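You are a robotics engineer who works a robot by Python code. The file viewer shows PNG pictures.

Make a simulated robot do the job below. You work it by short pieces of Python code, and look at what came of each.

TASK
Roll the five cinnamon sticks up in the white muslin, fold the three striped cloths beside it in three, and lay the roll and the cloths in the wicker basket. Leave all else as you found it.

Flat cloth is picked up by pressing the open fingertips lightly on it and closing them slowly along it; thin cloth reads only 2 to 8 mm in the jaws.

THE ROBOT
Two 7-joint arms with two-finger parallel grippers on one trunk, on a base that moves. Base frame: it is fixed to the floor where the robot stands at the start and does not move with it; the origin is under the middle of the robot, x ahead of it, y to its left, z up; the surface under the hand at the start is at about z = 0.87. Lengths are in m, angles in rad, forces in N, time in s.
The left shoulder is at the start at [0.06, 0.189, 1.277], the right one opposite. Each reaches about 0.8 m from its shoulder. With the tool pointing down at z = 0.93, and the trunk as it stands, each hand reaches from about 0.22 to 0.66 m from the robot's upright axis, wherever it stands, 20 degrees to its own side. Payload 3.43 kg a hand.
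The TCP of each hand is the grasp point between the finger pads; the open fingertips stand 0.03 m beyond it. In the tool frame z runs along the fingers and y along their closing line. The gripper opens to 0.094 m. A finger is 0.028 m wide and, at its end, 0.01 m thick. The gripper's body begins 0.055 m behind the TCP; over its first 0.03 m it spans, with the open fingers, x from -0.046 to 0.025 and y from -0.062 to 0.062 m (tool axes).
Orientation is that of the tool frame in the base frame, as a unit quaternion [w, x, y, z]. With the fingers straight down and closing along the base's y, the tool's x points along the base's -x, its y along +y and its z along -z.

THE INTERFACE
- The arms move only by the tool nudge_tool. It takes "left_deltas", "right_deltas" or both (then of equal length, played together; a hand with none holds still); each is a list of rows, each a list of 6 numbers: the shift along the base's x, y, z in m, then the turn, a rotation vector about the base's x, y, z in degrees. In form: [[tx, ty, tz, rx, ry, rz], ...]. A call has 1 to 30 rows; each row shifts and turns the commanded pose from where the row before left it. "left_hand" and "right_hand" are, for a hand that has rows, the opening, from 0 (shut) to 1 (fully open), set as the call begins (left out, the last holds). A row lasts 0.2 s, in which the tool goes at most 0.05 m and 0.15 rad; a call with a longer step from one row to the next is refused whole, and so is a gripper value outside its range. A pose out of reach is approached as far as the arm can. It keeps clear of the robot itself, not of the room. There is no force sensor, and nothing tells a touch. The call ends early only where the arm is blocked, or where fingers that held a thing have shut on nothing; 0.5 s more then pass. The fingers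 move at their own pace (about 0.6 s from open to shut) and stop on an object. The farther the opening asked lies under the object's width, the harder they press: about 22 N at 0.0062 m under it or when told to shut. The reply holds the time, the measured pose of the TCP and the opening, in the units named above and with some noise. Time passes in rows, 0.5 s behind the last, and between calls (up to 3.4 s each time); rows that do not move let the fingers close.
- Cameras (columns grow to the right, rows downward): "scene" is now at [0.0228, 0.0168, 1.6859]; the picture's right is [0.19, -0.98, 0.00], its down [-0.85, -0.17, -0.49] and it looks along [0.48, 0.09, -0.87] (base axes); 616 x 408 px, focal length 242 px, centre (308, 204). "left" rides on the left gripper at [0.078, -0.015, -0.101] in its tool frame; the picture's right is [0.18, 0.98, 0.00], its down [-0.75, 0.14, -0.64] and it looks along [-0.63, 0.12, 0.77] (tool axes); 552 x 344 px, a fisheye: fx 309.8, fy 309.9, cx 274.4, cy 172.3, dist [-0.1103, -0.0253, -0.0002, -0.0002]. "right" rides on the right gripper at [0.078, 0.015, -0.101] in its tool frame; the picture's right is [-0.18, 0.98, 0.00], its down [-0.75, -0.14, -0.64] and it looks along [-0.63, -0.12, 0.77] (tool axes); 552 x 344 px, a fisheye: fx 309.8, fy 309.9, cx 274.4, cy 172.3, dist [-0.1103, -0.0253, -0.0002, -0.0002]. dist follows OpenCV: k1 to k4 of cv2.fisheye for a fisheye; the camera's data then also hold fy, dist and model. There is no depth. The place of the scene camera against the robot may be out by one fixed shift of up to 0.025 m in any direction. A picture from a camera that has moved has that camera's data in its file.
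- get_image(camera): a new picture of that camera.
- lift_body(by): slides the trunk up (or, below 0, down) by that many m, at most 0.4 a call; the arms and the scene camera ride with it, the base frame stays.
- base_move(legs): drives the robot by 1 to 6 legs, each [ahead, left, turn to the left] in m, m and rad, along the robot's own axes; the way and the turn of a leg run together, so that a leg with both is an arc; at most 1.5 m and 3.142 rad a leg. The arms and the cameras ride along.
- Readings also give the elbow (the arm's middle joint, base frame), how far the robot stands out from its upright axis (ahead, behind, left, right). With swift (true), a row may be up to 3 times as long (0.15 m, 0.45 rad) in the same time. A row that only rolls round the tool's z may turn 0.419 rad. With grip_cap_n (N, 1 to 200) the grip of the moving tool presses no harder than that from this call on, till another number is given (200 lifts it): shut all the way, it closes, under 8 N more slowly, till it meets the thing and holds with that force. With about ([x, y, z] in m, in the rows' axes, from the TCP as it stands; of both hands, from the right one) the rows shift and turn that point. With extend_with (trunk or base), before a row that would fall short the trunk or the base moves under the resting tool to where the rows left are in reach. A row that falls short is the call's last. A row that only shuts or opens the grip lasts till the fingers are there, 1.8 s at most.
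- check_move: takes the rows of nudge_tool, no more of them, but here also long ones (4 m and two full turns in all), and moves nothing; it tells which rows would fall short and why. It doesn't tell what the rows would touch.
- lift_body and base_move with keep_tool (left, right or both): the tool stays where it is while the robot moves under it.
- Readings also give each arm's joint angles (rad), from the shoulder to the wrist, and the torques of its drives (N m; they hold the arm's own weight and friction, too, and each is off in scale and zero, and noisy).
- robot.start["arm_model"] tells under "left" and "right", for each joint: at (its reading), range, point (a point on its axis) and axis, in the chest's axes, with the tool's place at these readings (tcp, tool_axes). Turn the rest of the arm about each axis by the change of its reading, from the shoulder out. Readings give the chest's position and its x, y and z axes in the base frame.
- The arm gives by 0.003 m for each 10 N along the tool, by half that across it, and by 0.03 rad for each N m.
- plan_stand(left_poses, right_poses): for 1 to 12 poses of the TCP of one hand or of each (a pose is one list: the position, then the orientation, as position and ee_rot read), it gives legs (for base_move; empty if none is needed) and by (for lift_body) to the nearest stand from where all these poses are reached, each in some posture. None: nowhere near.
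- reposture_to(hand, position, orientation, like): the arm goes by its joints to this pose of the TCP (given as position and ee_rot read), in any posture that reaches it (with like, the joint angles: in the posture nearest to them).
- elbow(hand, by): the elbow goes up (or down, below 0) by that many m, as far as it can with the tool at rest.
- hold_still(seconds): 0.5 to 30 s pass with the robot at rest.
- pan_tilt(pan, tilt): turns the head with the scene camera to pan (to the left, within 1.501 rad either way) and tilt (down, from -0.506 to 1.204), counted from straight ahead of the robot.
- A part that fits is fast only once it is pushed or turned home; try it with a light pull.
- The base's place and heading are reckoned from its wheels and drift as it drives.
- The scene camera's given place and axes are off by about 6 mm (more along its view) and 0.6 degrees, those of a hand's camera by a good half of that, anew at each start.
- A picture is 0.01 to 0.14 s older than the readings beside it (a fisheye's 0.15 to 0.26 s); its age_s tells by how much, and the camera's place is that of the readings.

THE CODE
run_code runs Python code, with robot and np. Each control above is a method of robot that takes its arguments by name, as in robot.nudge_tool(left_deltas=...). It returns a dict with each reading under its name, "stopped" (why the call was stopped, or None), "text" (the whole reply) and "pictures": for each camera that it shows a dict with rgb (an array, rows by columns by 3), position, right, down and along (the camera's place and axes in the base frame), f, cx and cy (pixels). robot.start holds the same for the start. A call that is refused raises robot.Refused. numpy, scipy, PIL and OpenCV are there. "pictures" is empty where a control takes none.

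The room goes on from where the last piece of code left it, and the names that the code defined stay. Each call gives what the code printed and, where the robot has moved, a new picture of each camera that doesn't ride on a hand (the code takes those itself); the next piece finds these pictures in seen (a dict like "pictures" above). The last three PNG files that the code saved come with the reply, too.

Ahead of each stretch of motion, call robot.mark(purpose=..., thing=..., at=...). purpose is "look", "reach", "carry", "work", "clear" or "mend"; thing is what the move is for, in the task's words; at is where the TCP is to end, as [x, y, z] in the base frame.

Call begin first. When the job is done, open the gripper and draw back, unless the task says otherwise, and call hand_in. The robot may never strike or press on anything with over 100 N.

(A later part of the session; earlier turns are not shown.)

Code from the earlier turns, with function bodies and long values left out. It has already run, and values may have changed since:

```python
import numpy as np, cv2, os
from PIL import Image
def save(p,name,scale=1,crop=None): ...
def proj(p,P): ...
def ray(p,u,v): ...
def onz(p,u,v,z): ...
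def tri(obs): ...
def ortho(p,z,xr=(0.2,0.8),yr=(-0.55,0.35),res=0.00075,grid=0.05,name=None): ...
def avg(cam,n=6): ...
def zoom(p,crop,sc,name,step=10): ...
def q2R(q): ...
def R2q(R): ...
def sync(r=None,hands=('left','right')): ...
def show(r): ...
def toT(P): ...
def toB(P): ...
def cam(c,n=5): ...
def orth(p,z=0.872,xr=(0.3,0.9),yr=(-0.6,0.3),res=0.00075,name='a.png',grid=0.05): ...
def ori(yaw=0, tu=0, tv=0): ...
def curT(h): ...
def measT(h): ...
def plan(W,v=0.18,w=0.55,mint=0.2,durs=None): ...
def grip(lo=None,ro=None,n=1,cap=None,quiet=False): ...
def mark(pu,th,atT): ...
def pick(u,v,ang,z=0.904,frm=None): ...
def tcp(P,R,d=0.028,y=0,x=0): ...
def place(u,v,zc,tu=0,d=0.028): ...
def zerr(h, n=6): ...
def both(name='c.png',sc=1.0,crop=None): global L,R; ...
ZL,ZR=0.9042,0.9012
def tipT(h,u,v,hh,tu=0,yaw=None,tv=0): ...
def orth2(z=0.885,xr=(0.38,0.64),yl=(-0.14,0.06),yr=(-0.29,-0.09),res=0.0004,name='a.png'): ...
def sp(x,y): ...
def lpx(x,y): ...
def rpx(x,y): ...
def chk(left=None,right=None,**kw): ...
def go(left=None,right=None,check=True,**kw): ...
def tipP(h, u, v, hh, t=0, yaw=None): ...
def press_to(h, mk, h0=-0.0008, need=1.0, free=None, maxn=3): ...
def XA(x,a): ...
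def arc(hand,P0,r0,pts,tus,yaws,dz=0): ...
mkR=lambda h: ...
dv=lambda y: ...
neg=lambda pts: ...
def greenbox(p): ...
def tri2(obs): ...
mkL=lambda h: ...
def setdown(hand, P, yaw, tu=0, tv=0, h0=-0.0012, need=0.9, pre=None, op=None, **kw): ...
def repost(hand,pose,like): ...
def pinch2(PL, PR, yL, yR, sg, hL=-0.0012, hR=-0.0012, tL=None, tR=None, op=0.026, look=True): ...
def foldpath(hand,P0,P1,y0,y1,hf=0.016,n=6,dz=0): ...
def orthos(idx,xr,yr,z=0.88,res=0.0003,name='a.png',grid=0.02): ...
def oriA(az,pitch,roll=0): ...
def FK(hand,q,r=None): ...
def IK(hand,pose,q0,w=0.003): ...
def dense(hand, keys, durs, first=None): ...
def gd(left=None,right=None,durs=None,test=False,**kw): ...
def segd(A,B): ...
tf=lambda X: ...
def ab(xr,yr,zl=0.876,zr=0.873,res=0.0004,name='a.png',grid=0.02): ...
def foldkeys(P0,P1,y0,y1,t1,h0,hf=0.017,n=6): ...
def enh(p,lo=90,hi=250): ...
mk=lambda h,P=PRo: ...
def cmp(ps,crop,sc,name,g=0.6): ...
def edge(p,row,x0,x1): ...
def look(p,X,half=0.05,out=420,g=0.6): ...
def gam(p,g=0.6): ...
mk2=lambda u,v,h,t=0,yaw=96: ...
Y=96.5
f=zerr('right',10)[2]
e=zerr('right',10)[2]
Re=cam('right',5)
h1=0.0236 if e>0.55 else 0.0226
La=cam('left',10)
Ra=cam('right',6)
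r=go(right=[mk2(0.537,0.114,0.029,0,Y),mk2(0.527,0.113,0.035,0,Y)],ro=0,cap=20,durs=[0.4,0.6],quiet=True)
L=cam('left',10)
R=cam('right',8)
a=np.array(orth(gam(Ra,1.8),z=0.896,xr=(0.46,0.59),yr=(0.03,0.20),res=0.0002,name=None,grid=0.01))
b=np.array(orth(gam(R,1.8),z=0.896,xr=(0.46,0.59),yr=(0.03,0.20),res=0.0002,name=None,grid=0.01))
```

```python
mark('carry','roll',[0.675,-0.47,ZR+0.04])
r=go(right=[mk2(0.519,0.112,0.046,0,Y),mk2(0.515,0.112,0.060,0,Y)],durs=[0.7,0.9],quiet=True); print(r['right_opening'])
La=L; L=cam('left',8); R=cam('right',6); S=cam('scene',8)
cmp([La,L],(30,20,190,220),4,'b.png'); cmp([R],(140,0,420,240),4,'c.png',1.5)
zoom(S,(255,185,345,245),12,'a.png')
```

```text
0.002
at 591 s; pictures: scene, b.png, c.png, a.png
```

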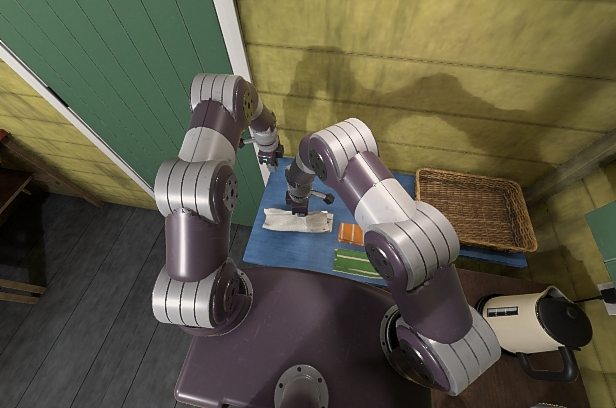

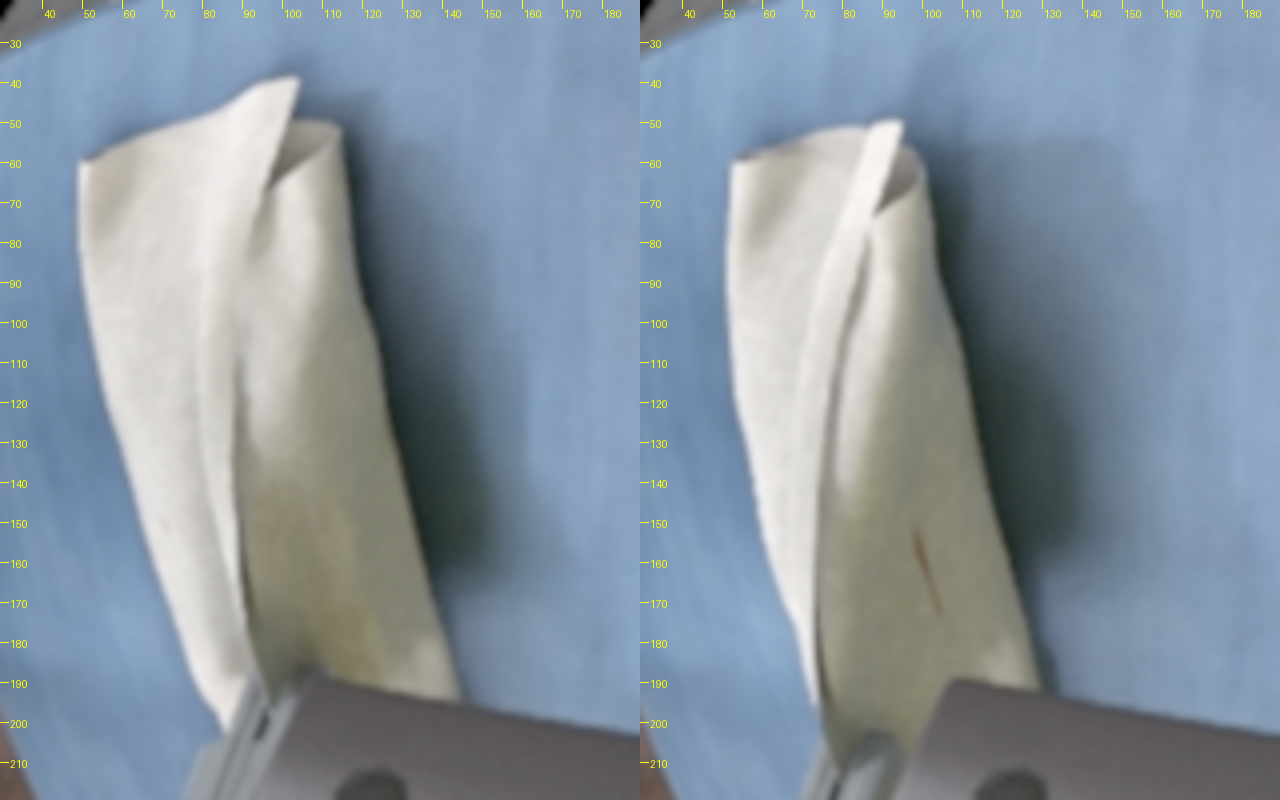

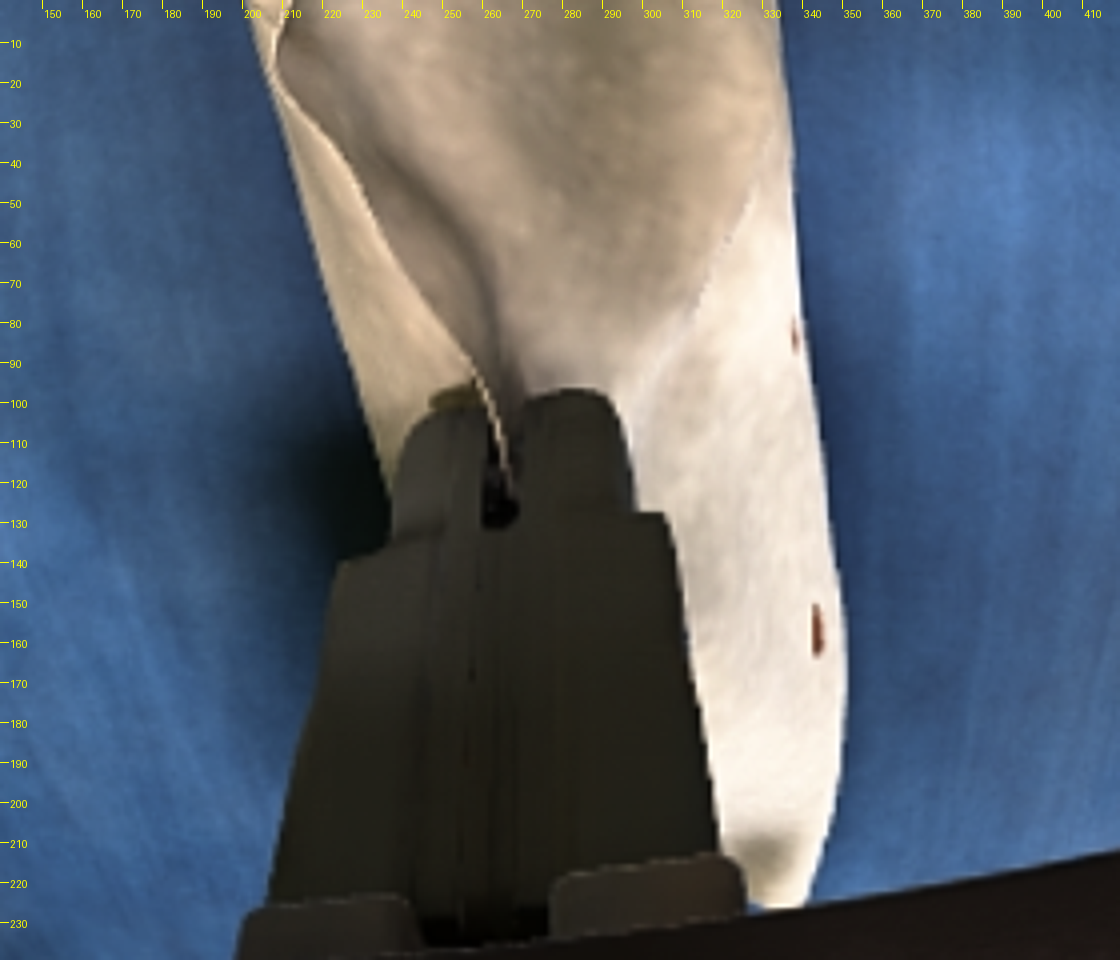

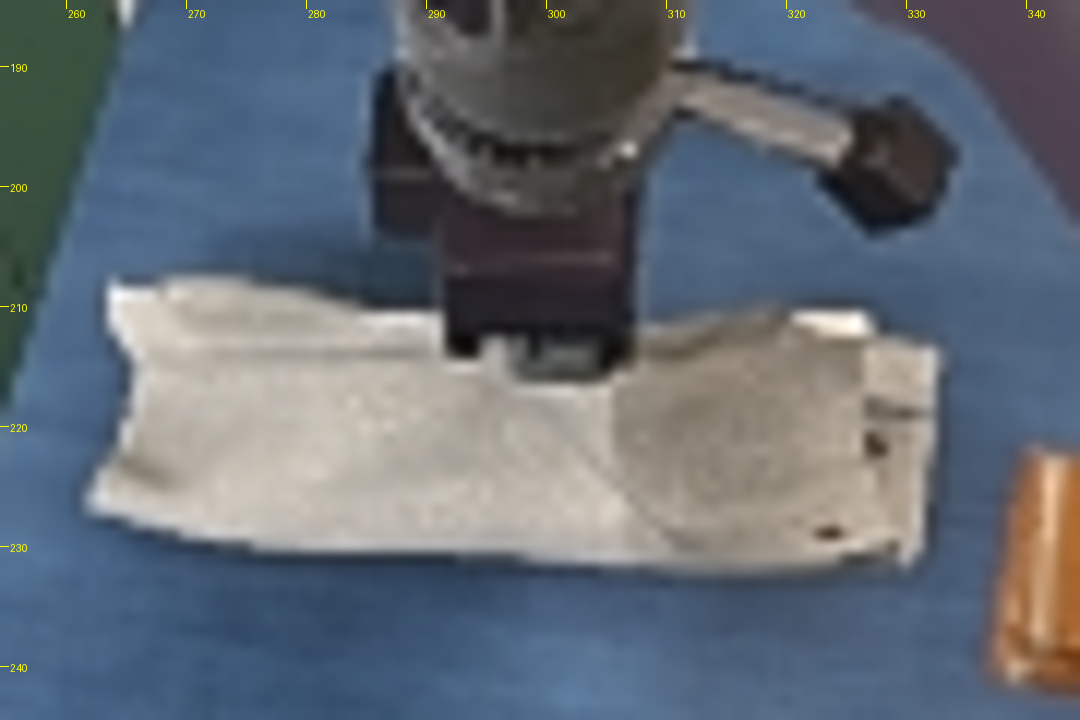

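```python
r=go(right=[mk2(0.514,0.112,0.074,0,Y),mk2(0.514,0.112,0.090,0,Y)],durs=[0.7,0.9],quiet=True); print(r['right_opening'])
La=L; L=cam('left',8); R=cam('right',6); S=cam('scene',8)
cmp([La,L],(20,20,190,240),4,'b.png'); cmp([R],(140,0,420,240),4,'c.png',1.5)
zoom(S,(250,180,350,250),11,'a.png')
```

```text
0.002
at 594 s; pictures: scene, b.png, c.png, a.png
```

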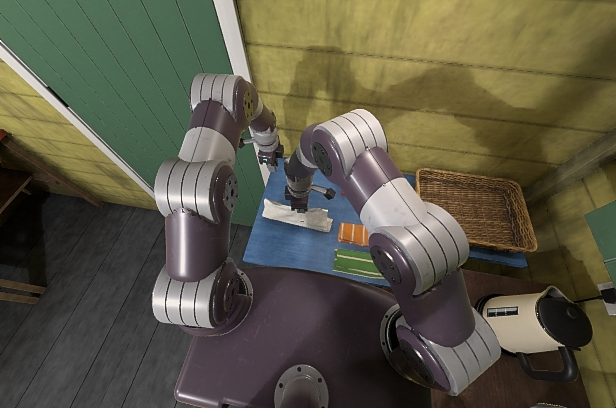

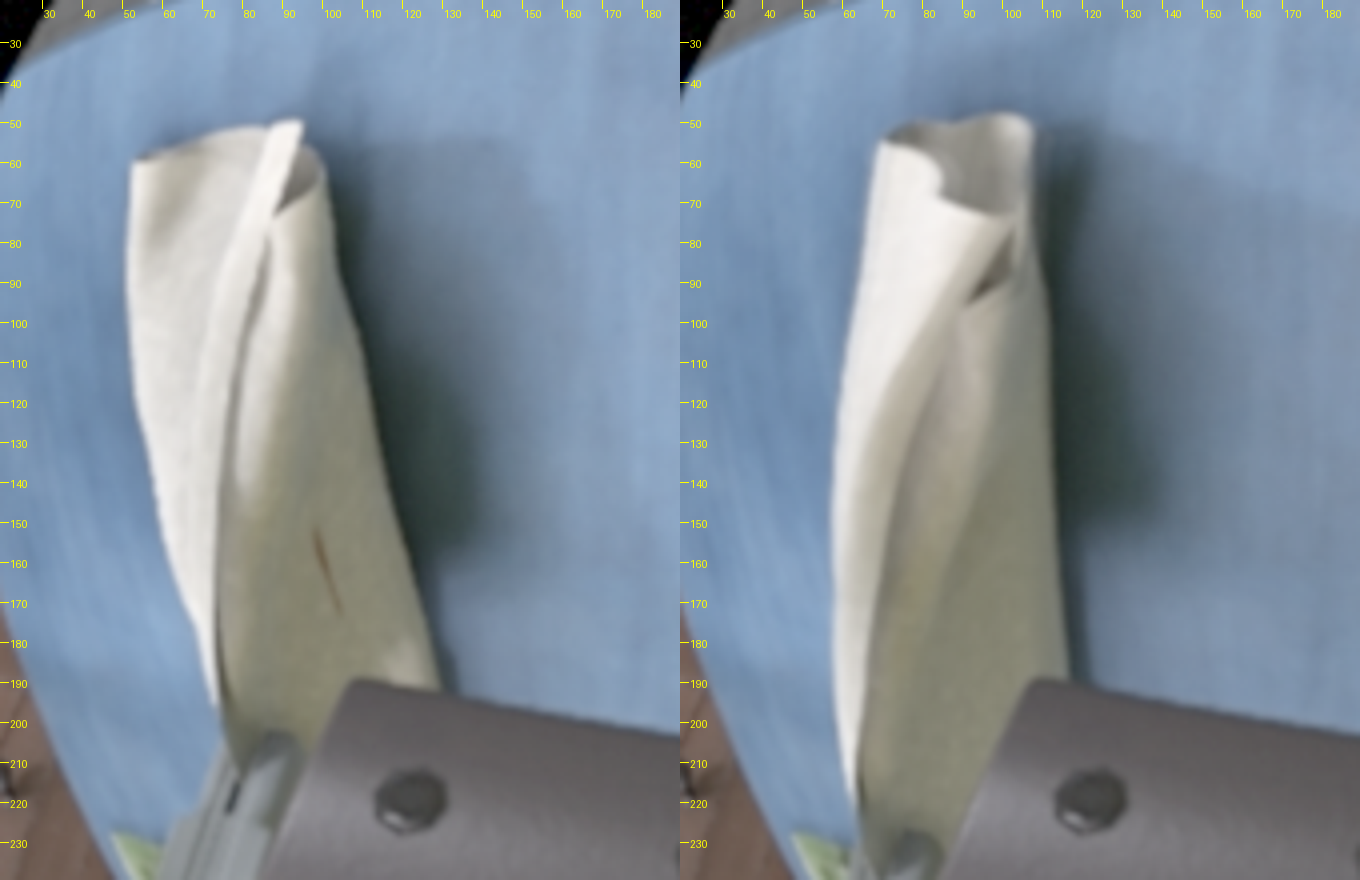

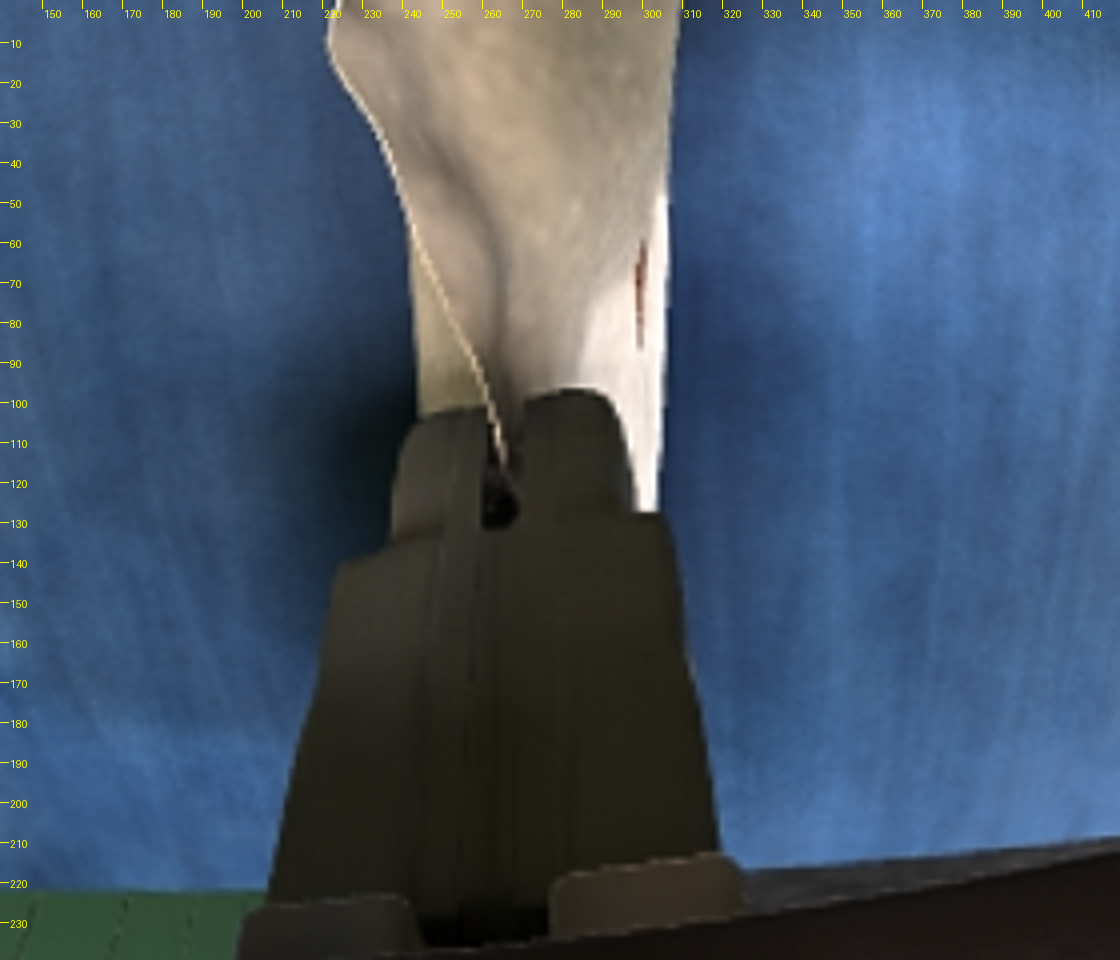

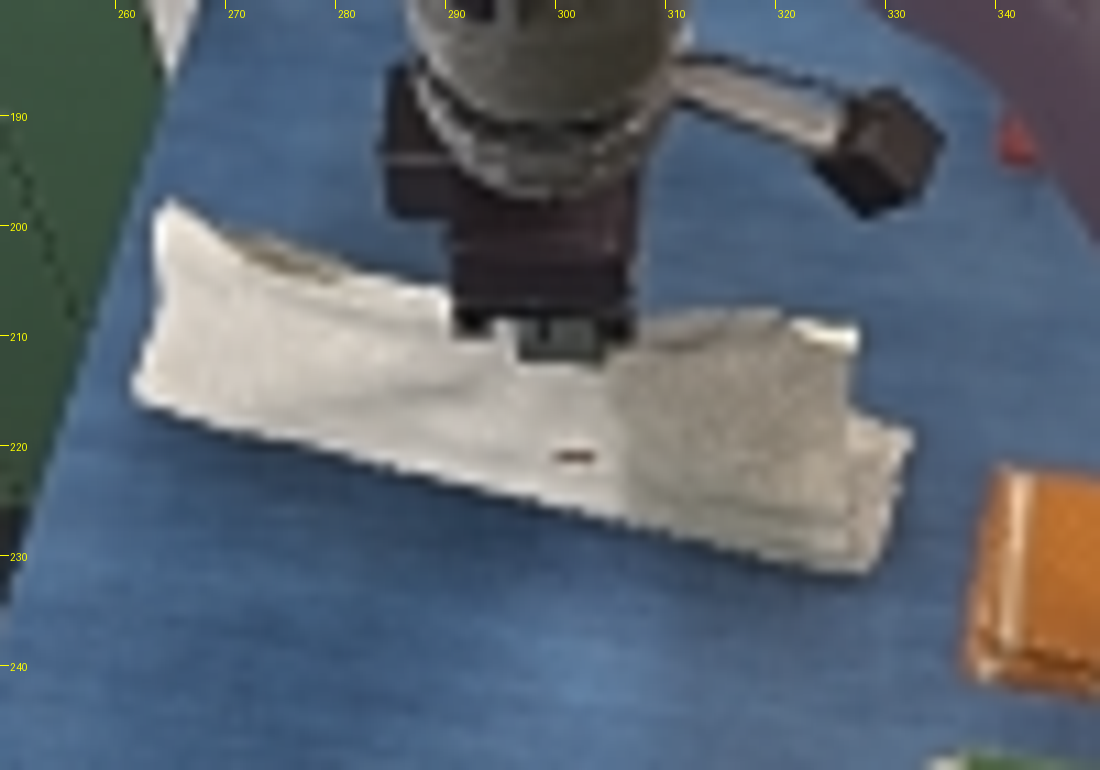

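```python
r=go(right=[mk2(0.514,0.112,0.113,0,Y)],durs=[1.0],quiet=True); print(r['right_opening'])
La=L; L=cam('left',8); R=cam('right',6); S=cam('scene',8)
cmp([La,L],(20,20,190,260),4,'b.png'); cmp([R],(140,0,420,240),4,'c.png',1.5)
zoom(S,(250,175,350,245),11,'a.png')
```

```text
0.002
at 596 s; pictures: scene, b.png, c.png, a.png
```

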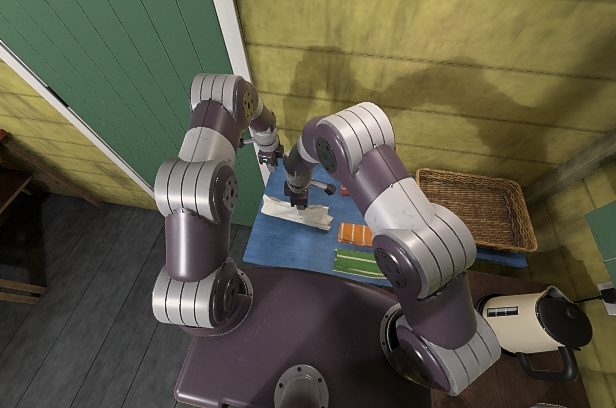

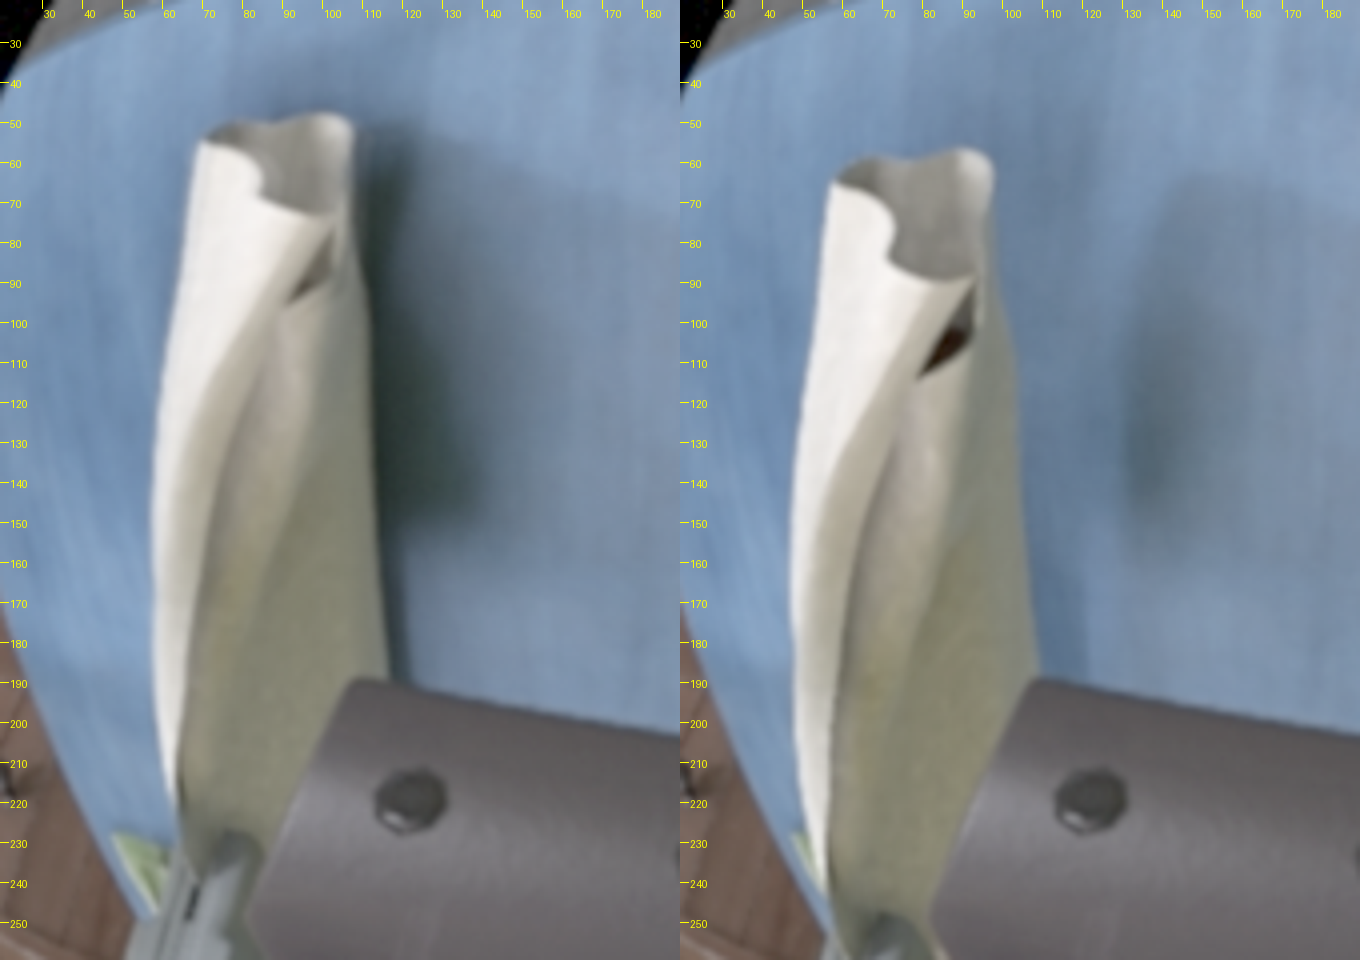

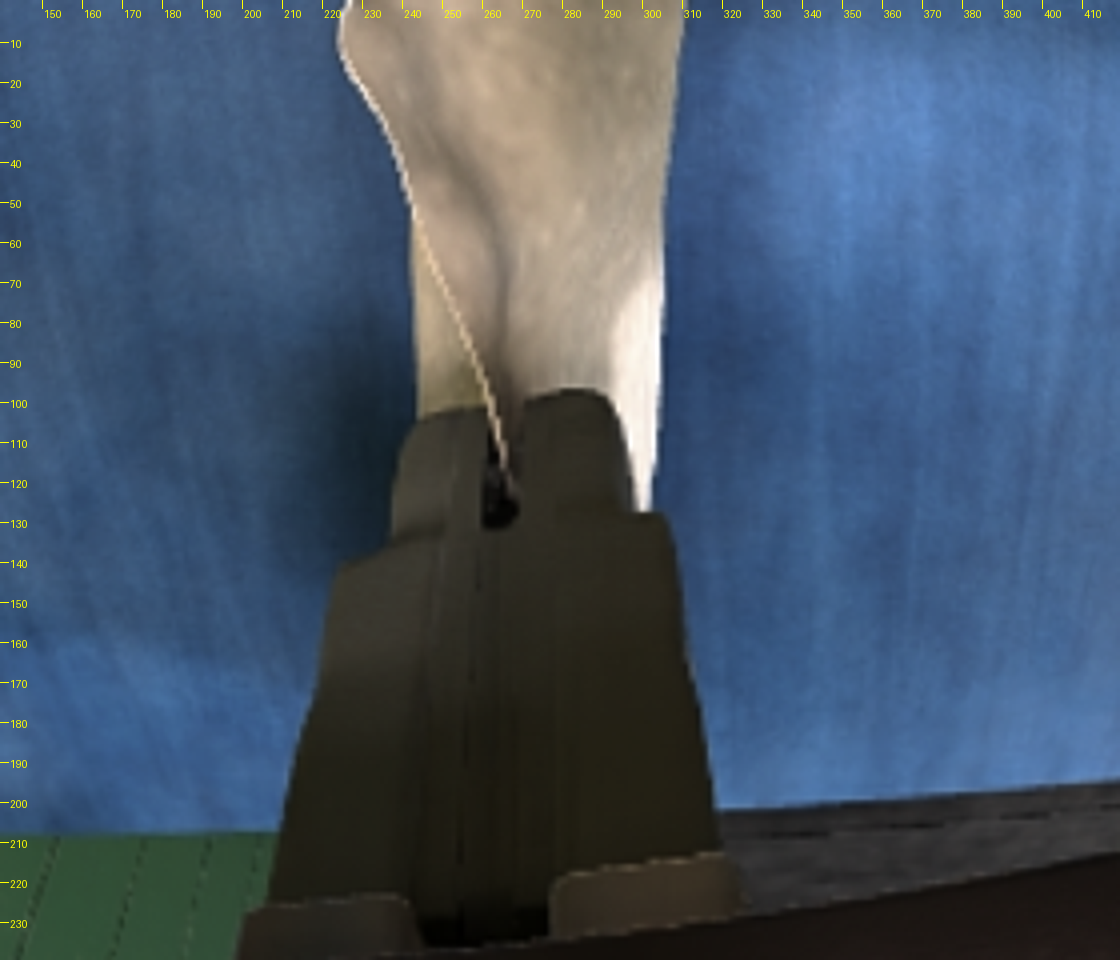

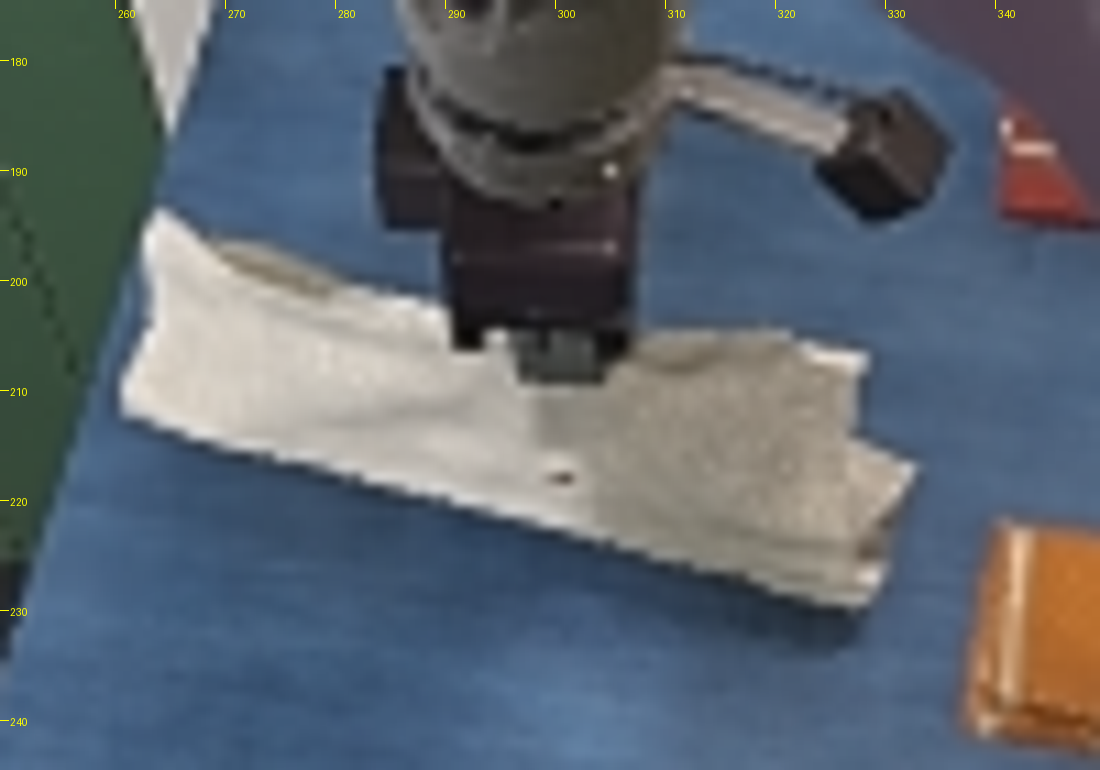

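```python
kr=[(0.514,0.112,0.113,0,96.5),(0.535,0.045,0.145,0,98),(0.595,-0.135,0.188,0,101),(0.655,-0.36,0.192,5,104),(0.684,-0.478,0.182,9,105)]
kl=[(0.665,0.25,0.10,4,-90),(0.665,0.25,0.10,4,-90),(0.67,0.225,0.10,4,-75),(0.685,0.09,0.09,4,-32),(0.69,-0.012,0.06,3,0)]
du=[1.0,1.4,1.6,1.4]
mark('carry','roll',[0.675,-0.478,ZR+0.05])
r=gd(kl,kr,du,lo=0.034,cap=20)
both('c.png',1.6); S=cam('scene',6); zoom(S,(320,130,550,280),5,'b.png')
```

```text
t 602.9 stopped None
left [0.685  0.0661 0.9632] err mm [-0.4 -0.5 -1. ] deg [-0.1  0.1 -0.1] open 0.0342 q [-0.4   1.26  0.14  0.9   0.    0.79  0.4 ] tau [0.0, -16.79, -9.63, -5.96, -0.04, 0.01, 0.17]
right [ 0.729  -0.3953  1.083 ] err mm [-0.5  0.2  0.2] deg [-0.1  0.1  0.2] open 0.002 q [ 0.54  1.09  0.05  0.95 -0.    0.9  -2.38] tau [0.9, -15.66, -13.34, -5.46, 0.07, -0.15, 0.05]
at 604 s; pictures: scene, c.png, b.png
```

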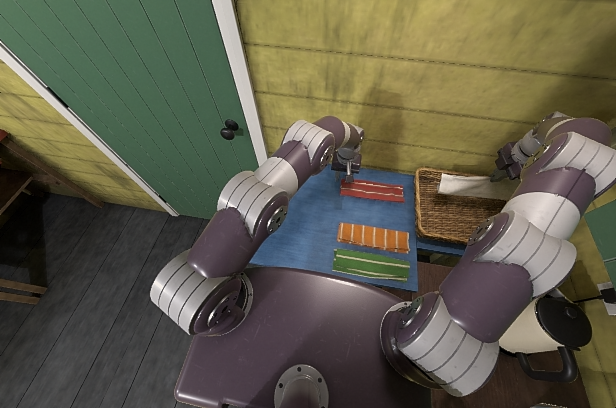

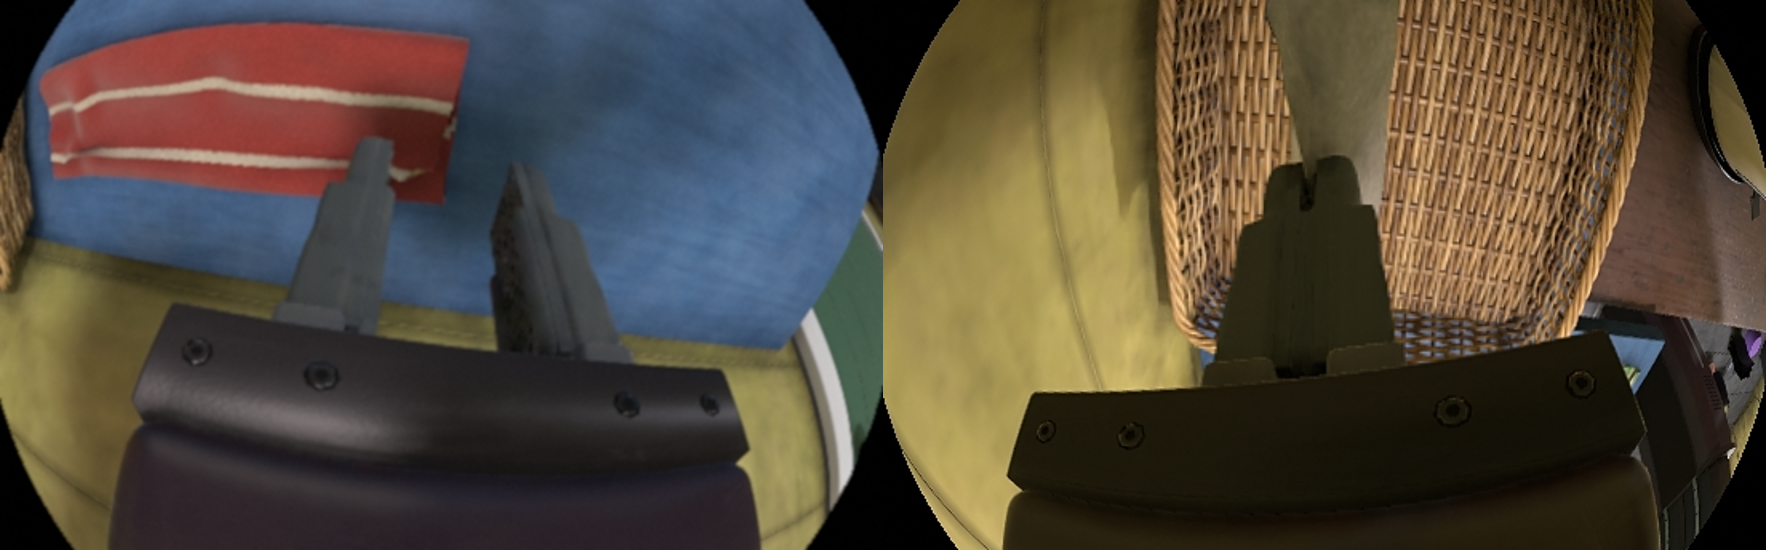

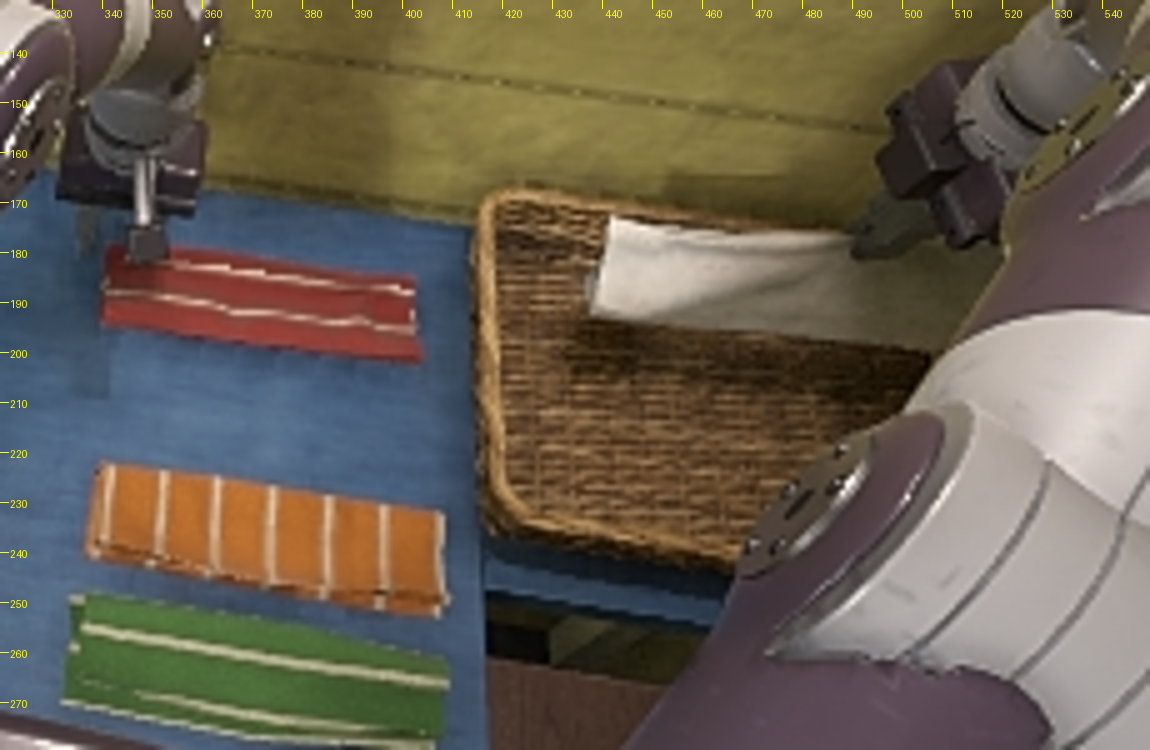

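```python
R=cam('right',6); S=cam('scene',6); RB1=R
a=np.array(orth(gam(R,0.7),z=0.878,xr=(0.48,0.82),yr=(-0.66,-0.26),res=0.0005,name=None,grid=0.02)); b=np.array(orth(gam(R,0.7),z=0.947,xr=(0.48,0.82),yr=(-0.66,-0.26),res=0.0005,name=None,grid=0.02))
Image.fromarray(np.hstack([a,b])).save('a.png')
orth(gam(R,0.7),z=0.985,xr=(0.62,0.76),yr=(-0.60,-0.40),res=0.00025,name='c.png',grid=0.02)
for px in [(438,192),(470,195.5),(505,199.5)]: print([onz(S,*px,z).round(3) for z in (0.97,0.98)])
```

```text
[array([ 0.662, -0.348,  0.97 ]), array([ 0.654, -0.343,  0.98 ])]
[array([ 0.667, -0.456,  0.97 ]), array([ 0.66, -0.45,  0.98])]
[array([ 0.672, -0.572,  0.97 ]), array([ 0.664, -0.564,  0.98 ])]
at 604 s; pictures: a.png, c.png
```

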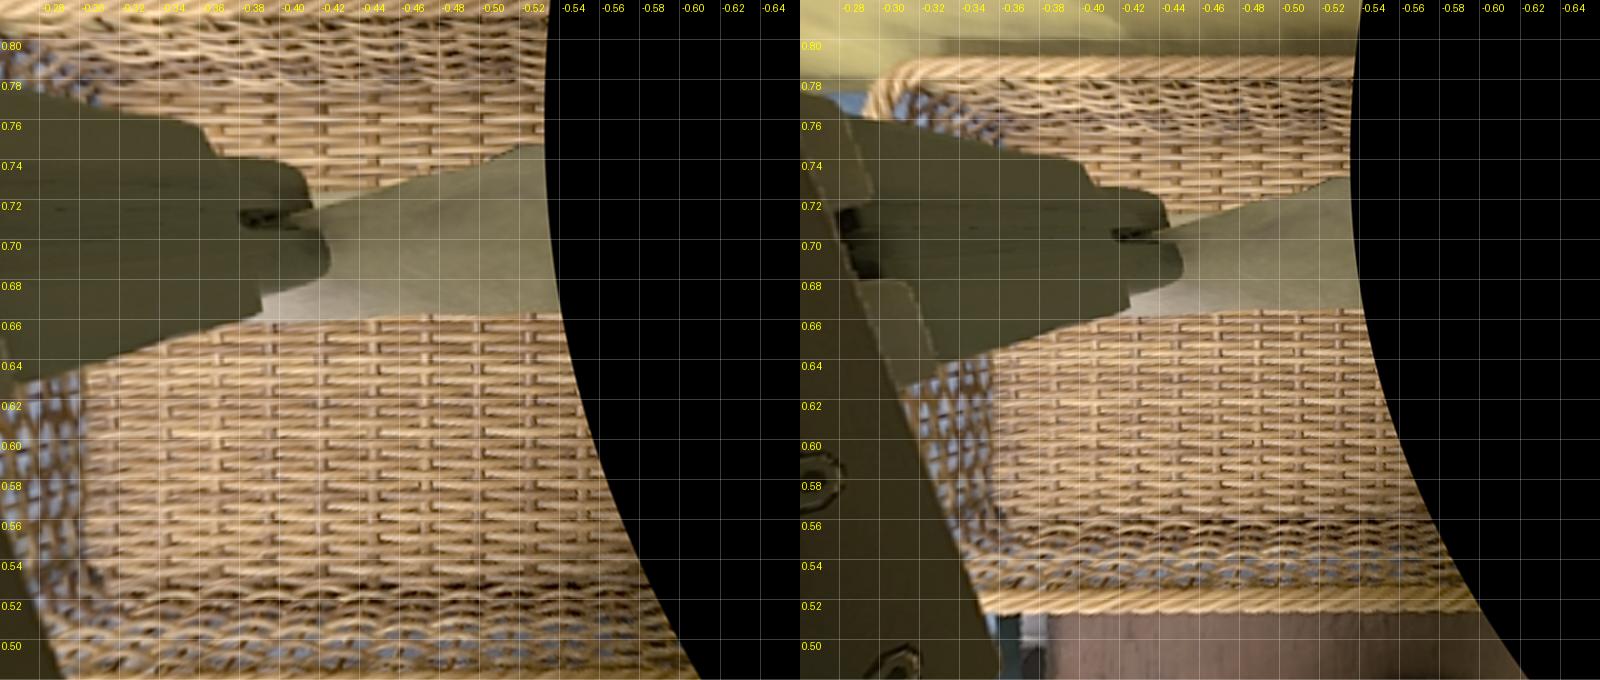

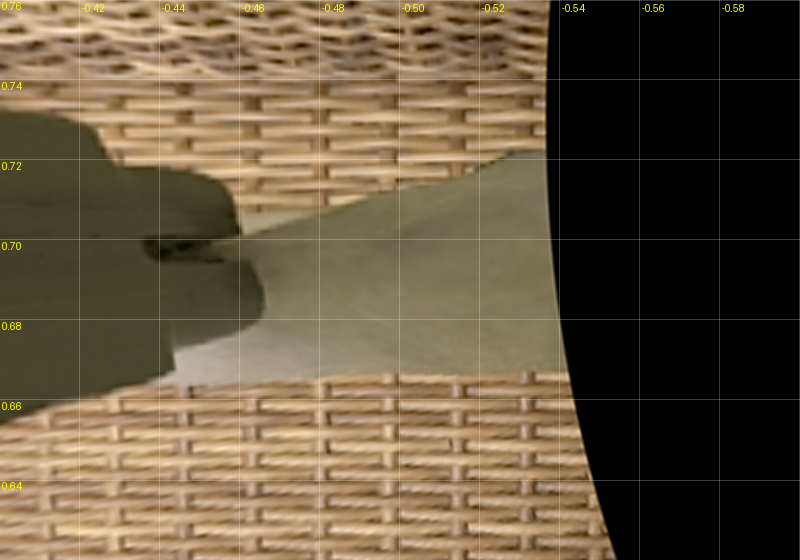

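```python
kr=[(0.684,-0.478,0.182,9,105),(0.677,-0.467,0.128,6.5,104),(0.675,-0.463,0.094,4.5,103),(0.668,-0.463,0.074,3,99),(0.660,-0.463,0.056,1.5,94)]
r=gd(None,kr,[0.8,0.8,0.8,0.8])
R=cam('right',8); S=cam('scene',6); zoom(S,(400,130,550,260),7,'b.png')
cmp([R],(120,0,440,240),4,'c.png',0.7)
orth(gam(R,0.7),z=0.905,xr=(0.59,0.76),yr=(-0.56,-0.32),res=0.00025,name='a.png',grid=0.01)
```

```text
t 607.3 stopped None
left [0.6852 0.0665 0.9638] err mm [-0.2 -0.1 -0.4] deg [-0.1  0.1 -0.1] open 0.0342 q [-0.4   1.26  0.14  0.9   0.    0.79  0.4 ] tau [0.13, -16.83, -9.52, -5.76, -0.02, 0.01, 0.16]
right [ 0.7076 -0.3849  0.9568] err mm [ 0.1  0.1 -0.4] deg [0.  0.1 0. ] open 0.002 q [ 0.54  1.38  0.06  0.78  0.    0.9  -2.19] tau [0.48, -15.81, -11.79, -4.11, 0.0, -0.07, 0.19]
at 608 s; pictures: scene, b.png, c.png, a.png
```

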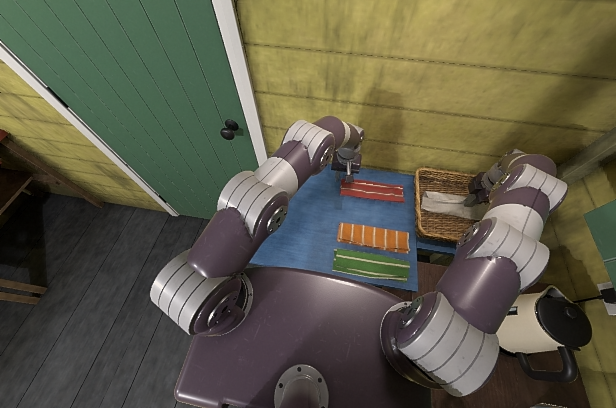

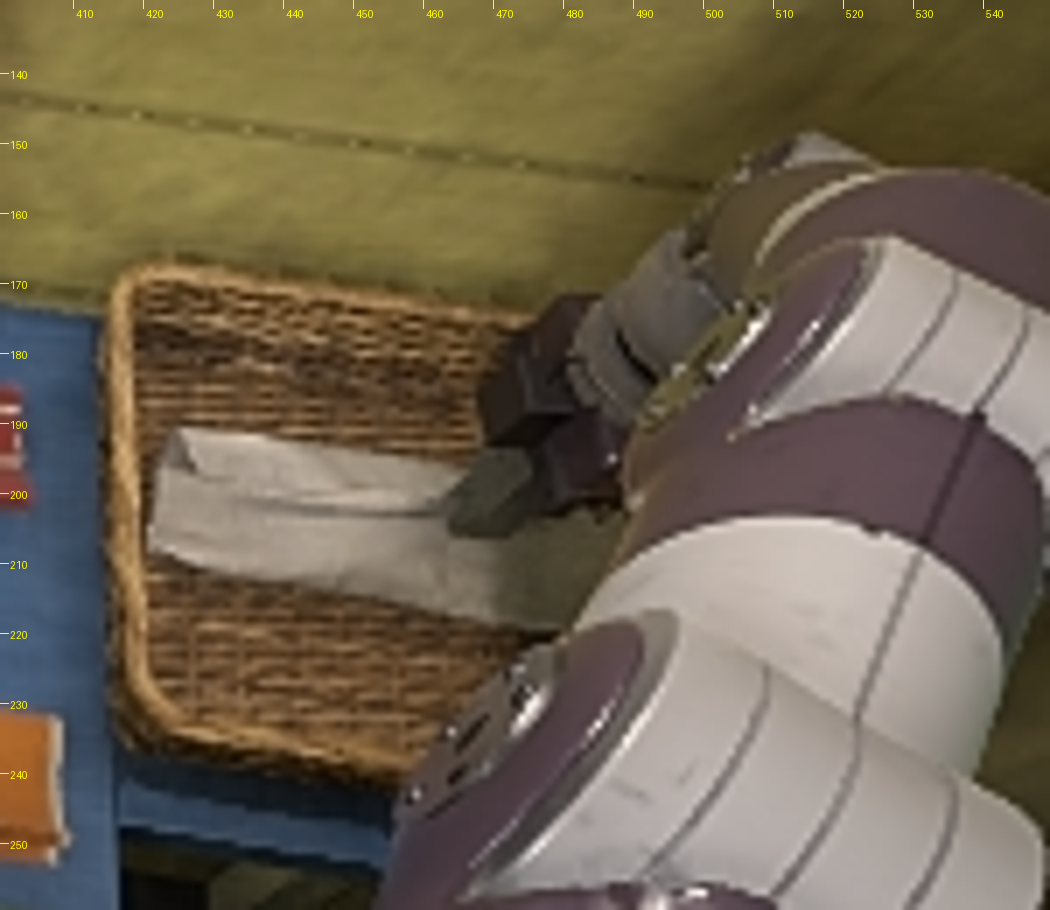

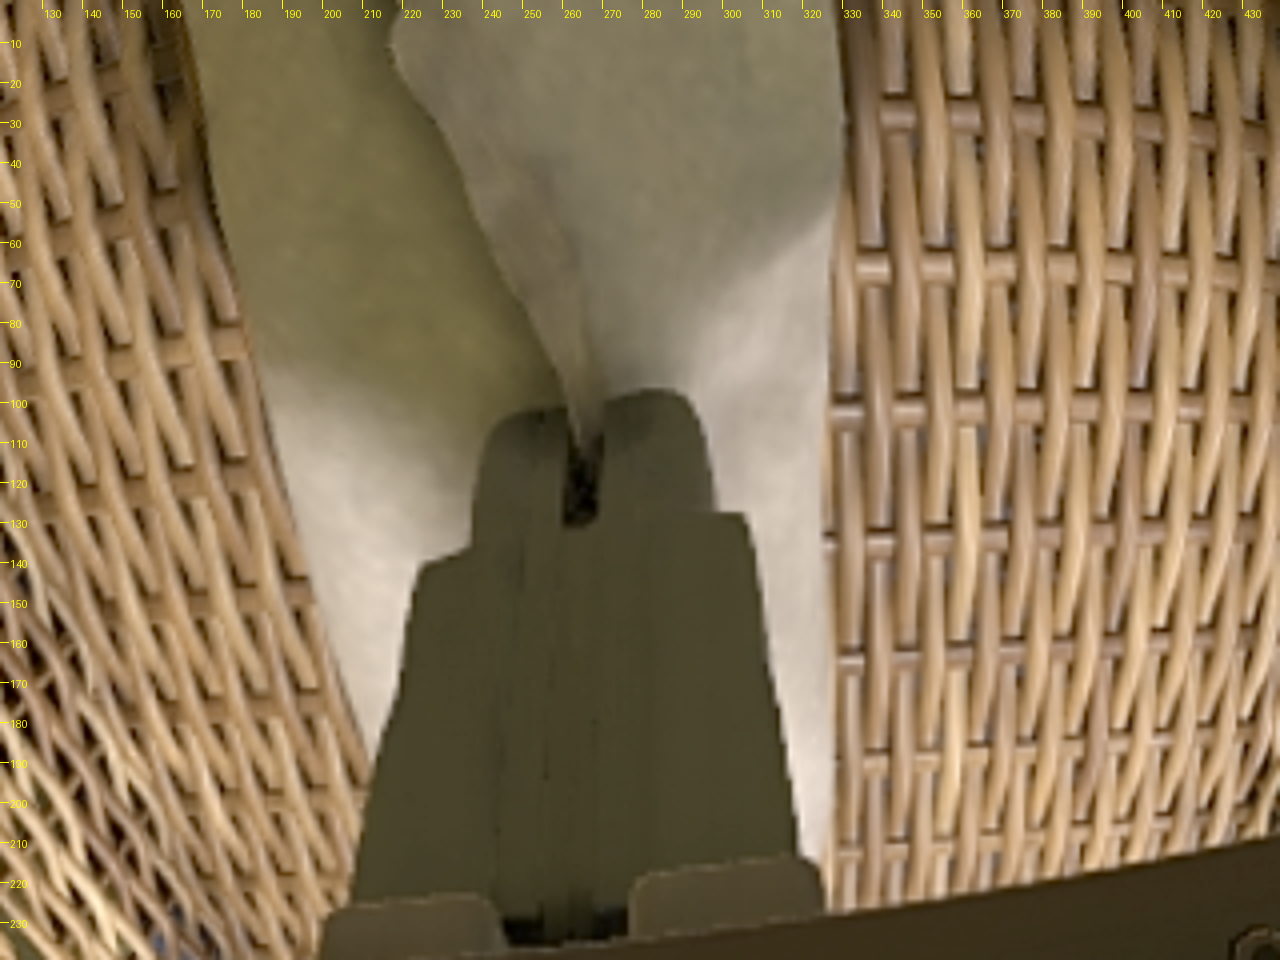

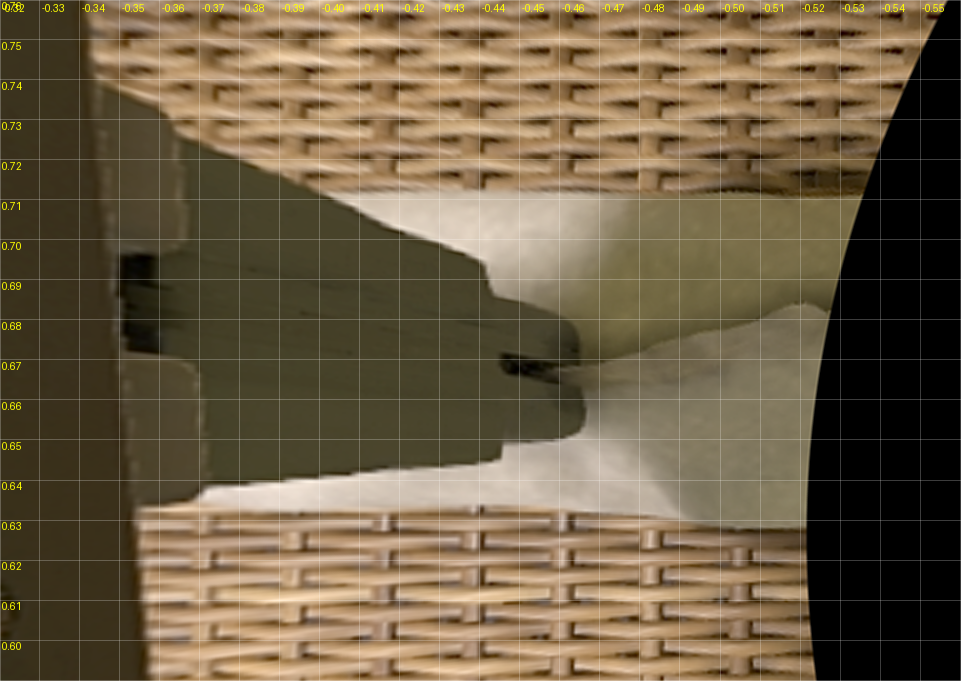

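```python
mark('work','roll',[0.645,-0.463,ZR+0.053])
kr=[(0.660,-0.463,0.056,1.5,94),(0.644,-0.463,0.053,0,92)]
r=gd(None,kr,[0.8],quiet=True)
Ra=R; R=cam('right',8); S=cam('scene',6); zoom(S,(410,160,510,240),10,'b.png')
cmp([R],(120,0,440,240),4,'c.png',0.7)
orth(gam(R,0.7),z=0.900,xr=(0.59,0.76),yr=(-0.56,-0.32),res=0.00025,name='a.png',grid=0.01)
```

```text
at 609 s; pictures: scene, b.png, c.png, a.png
```

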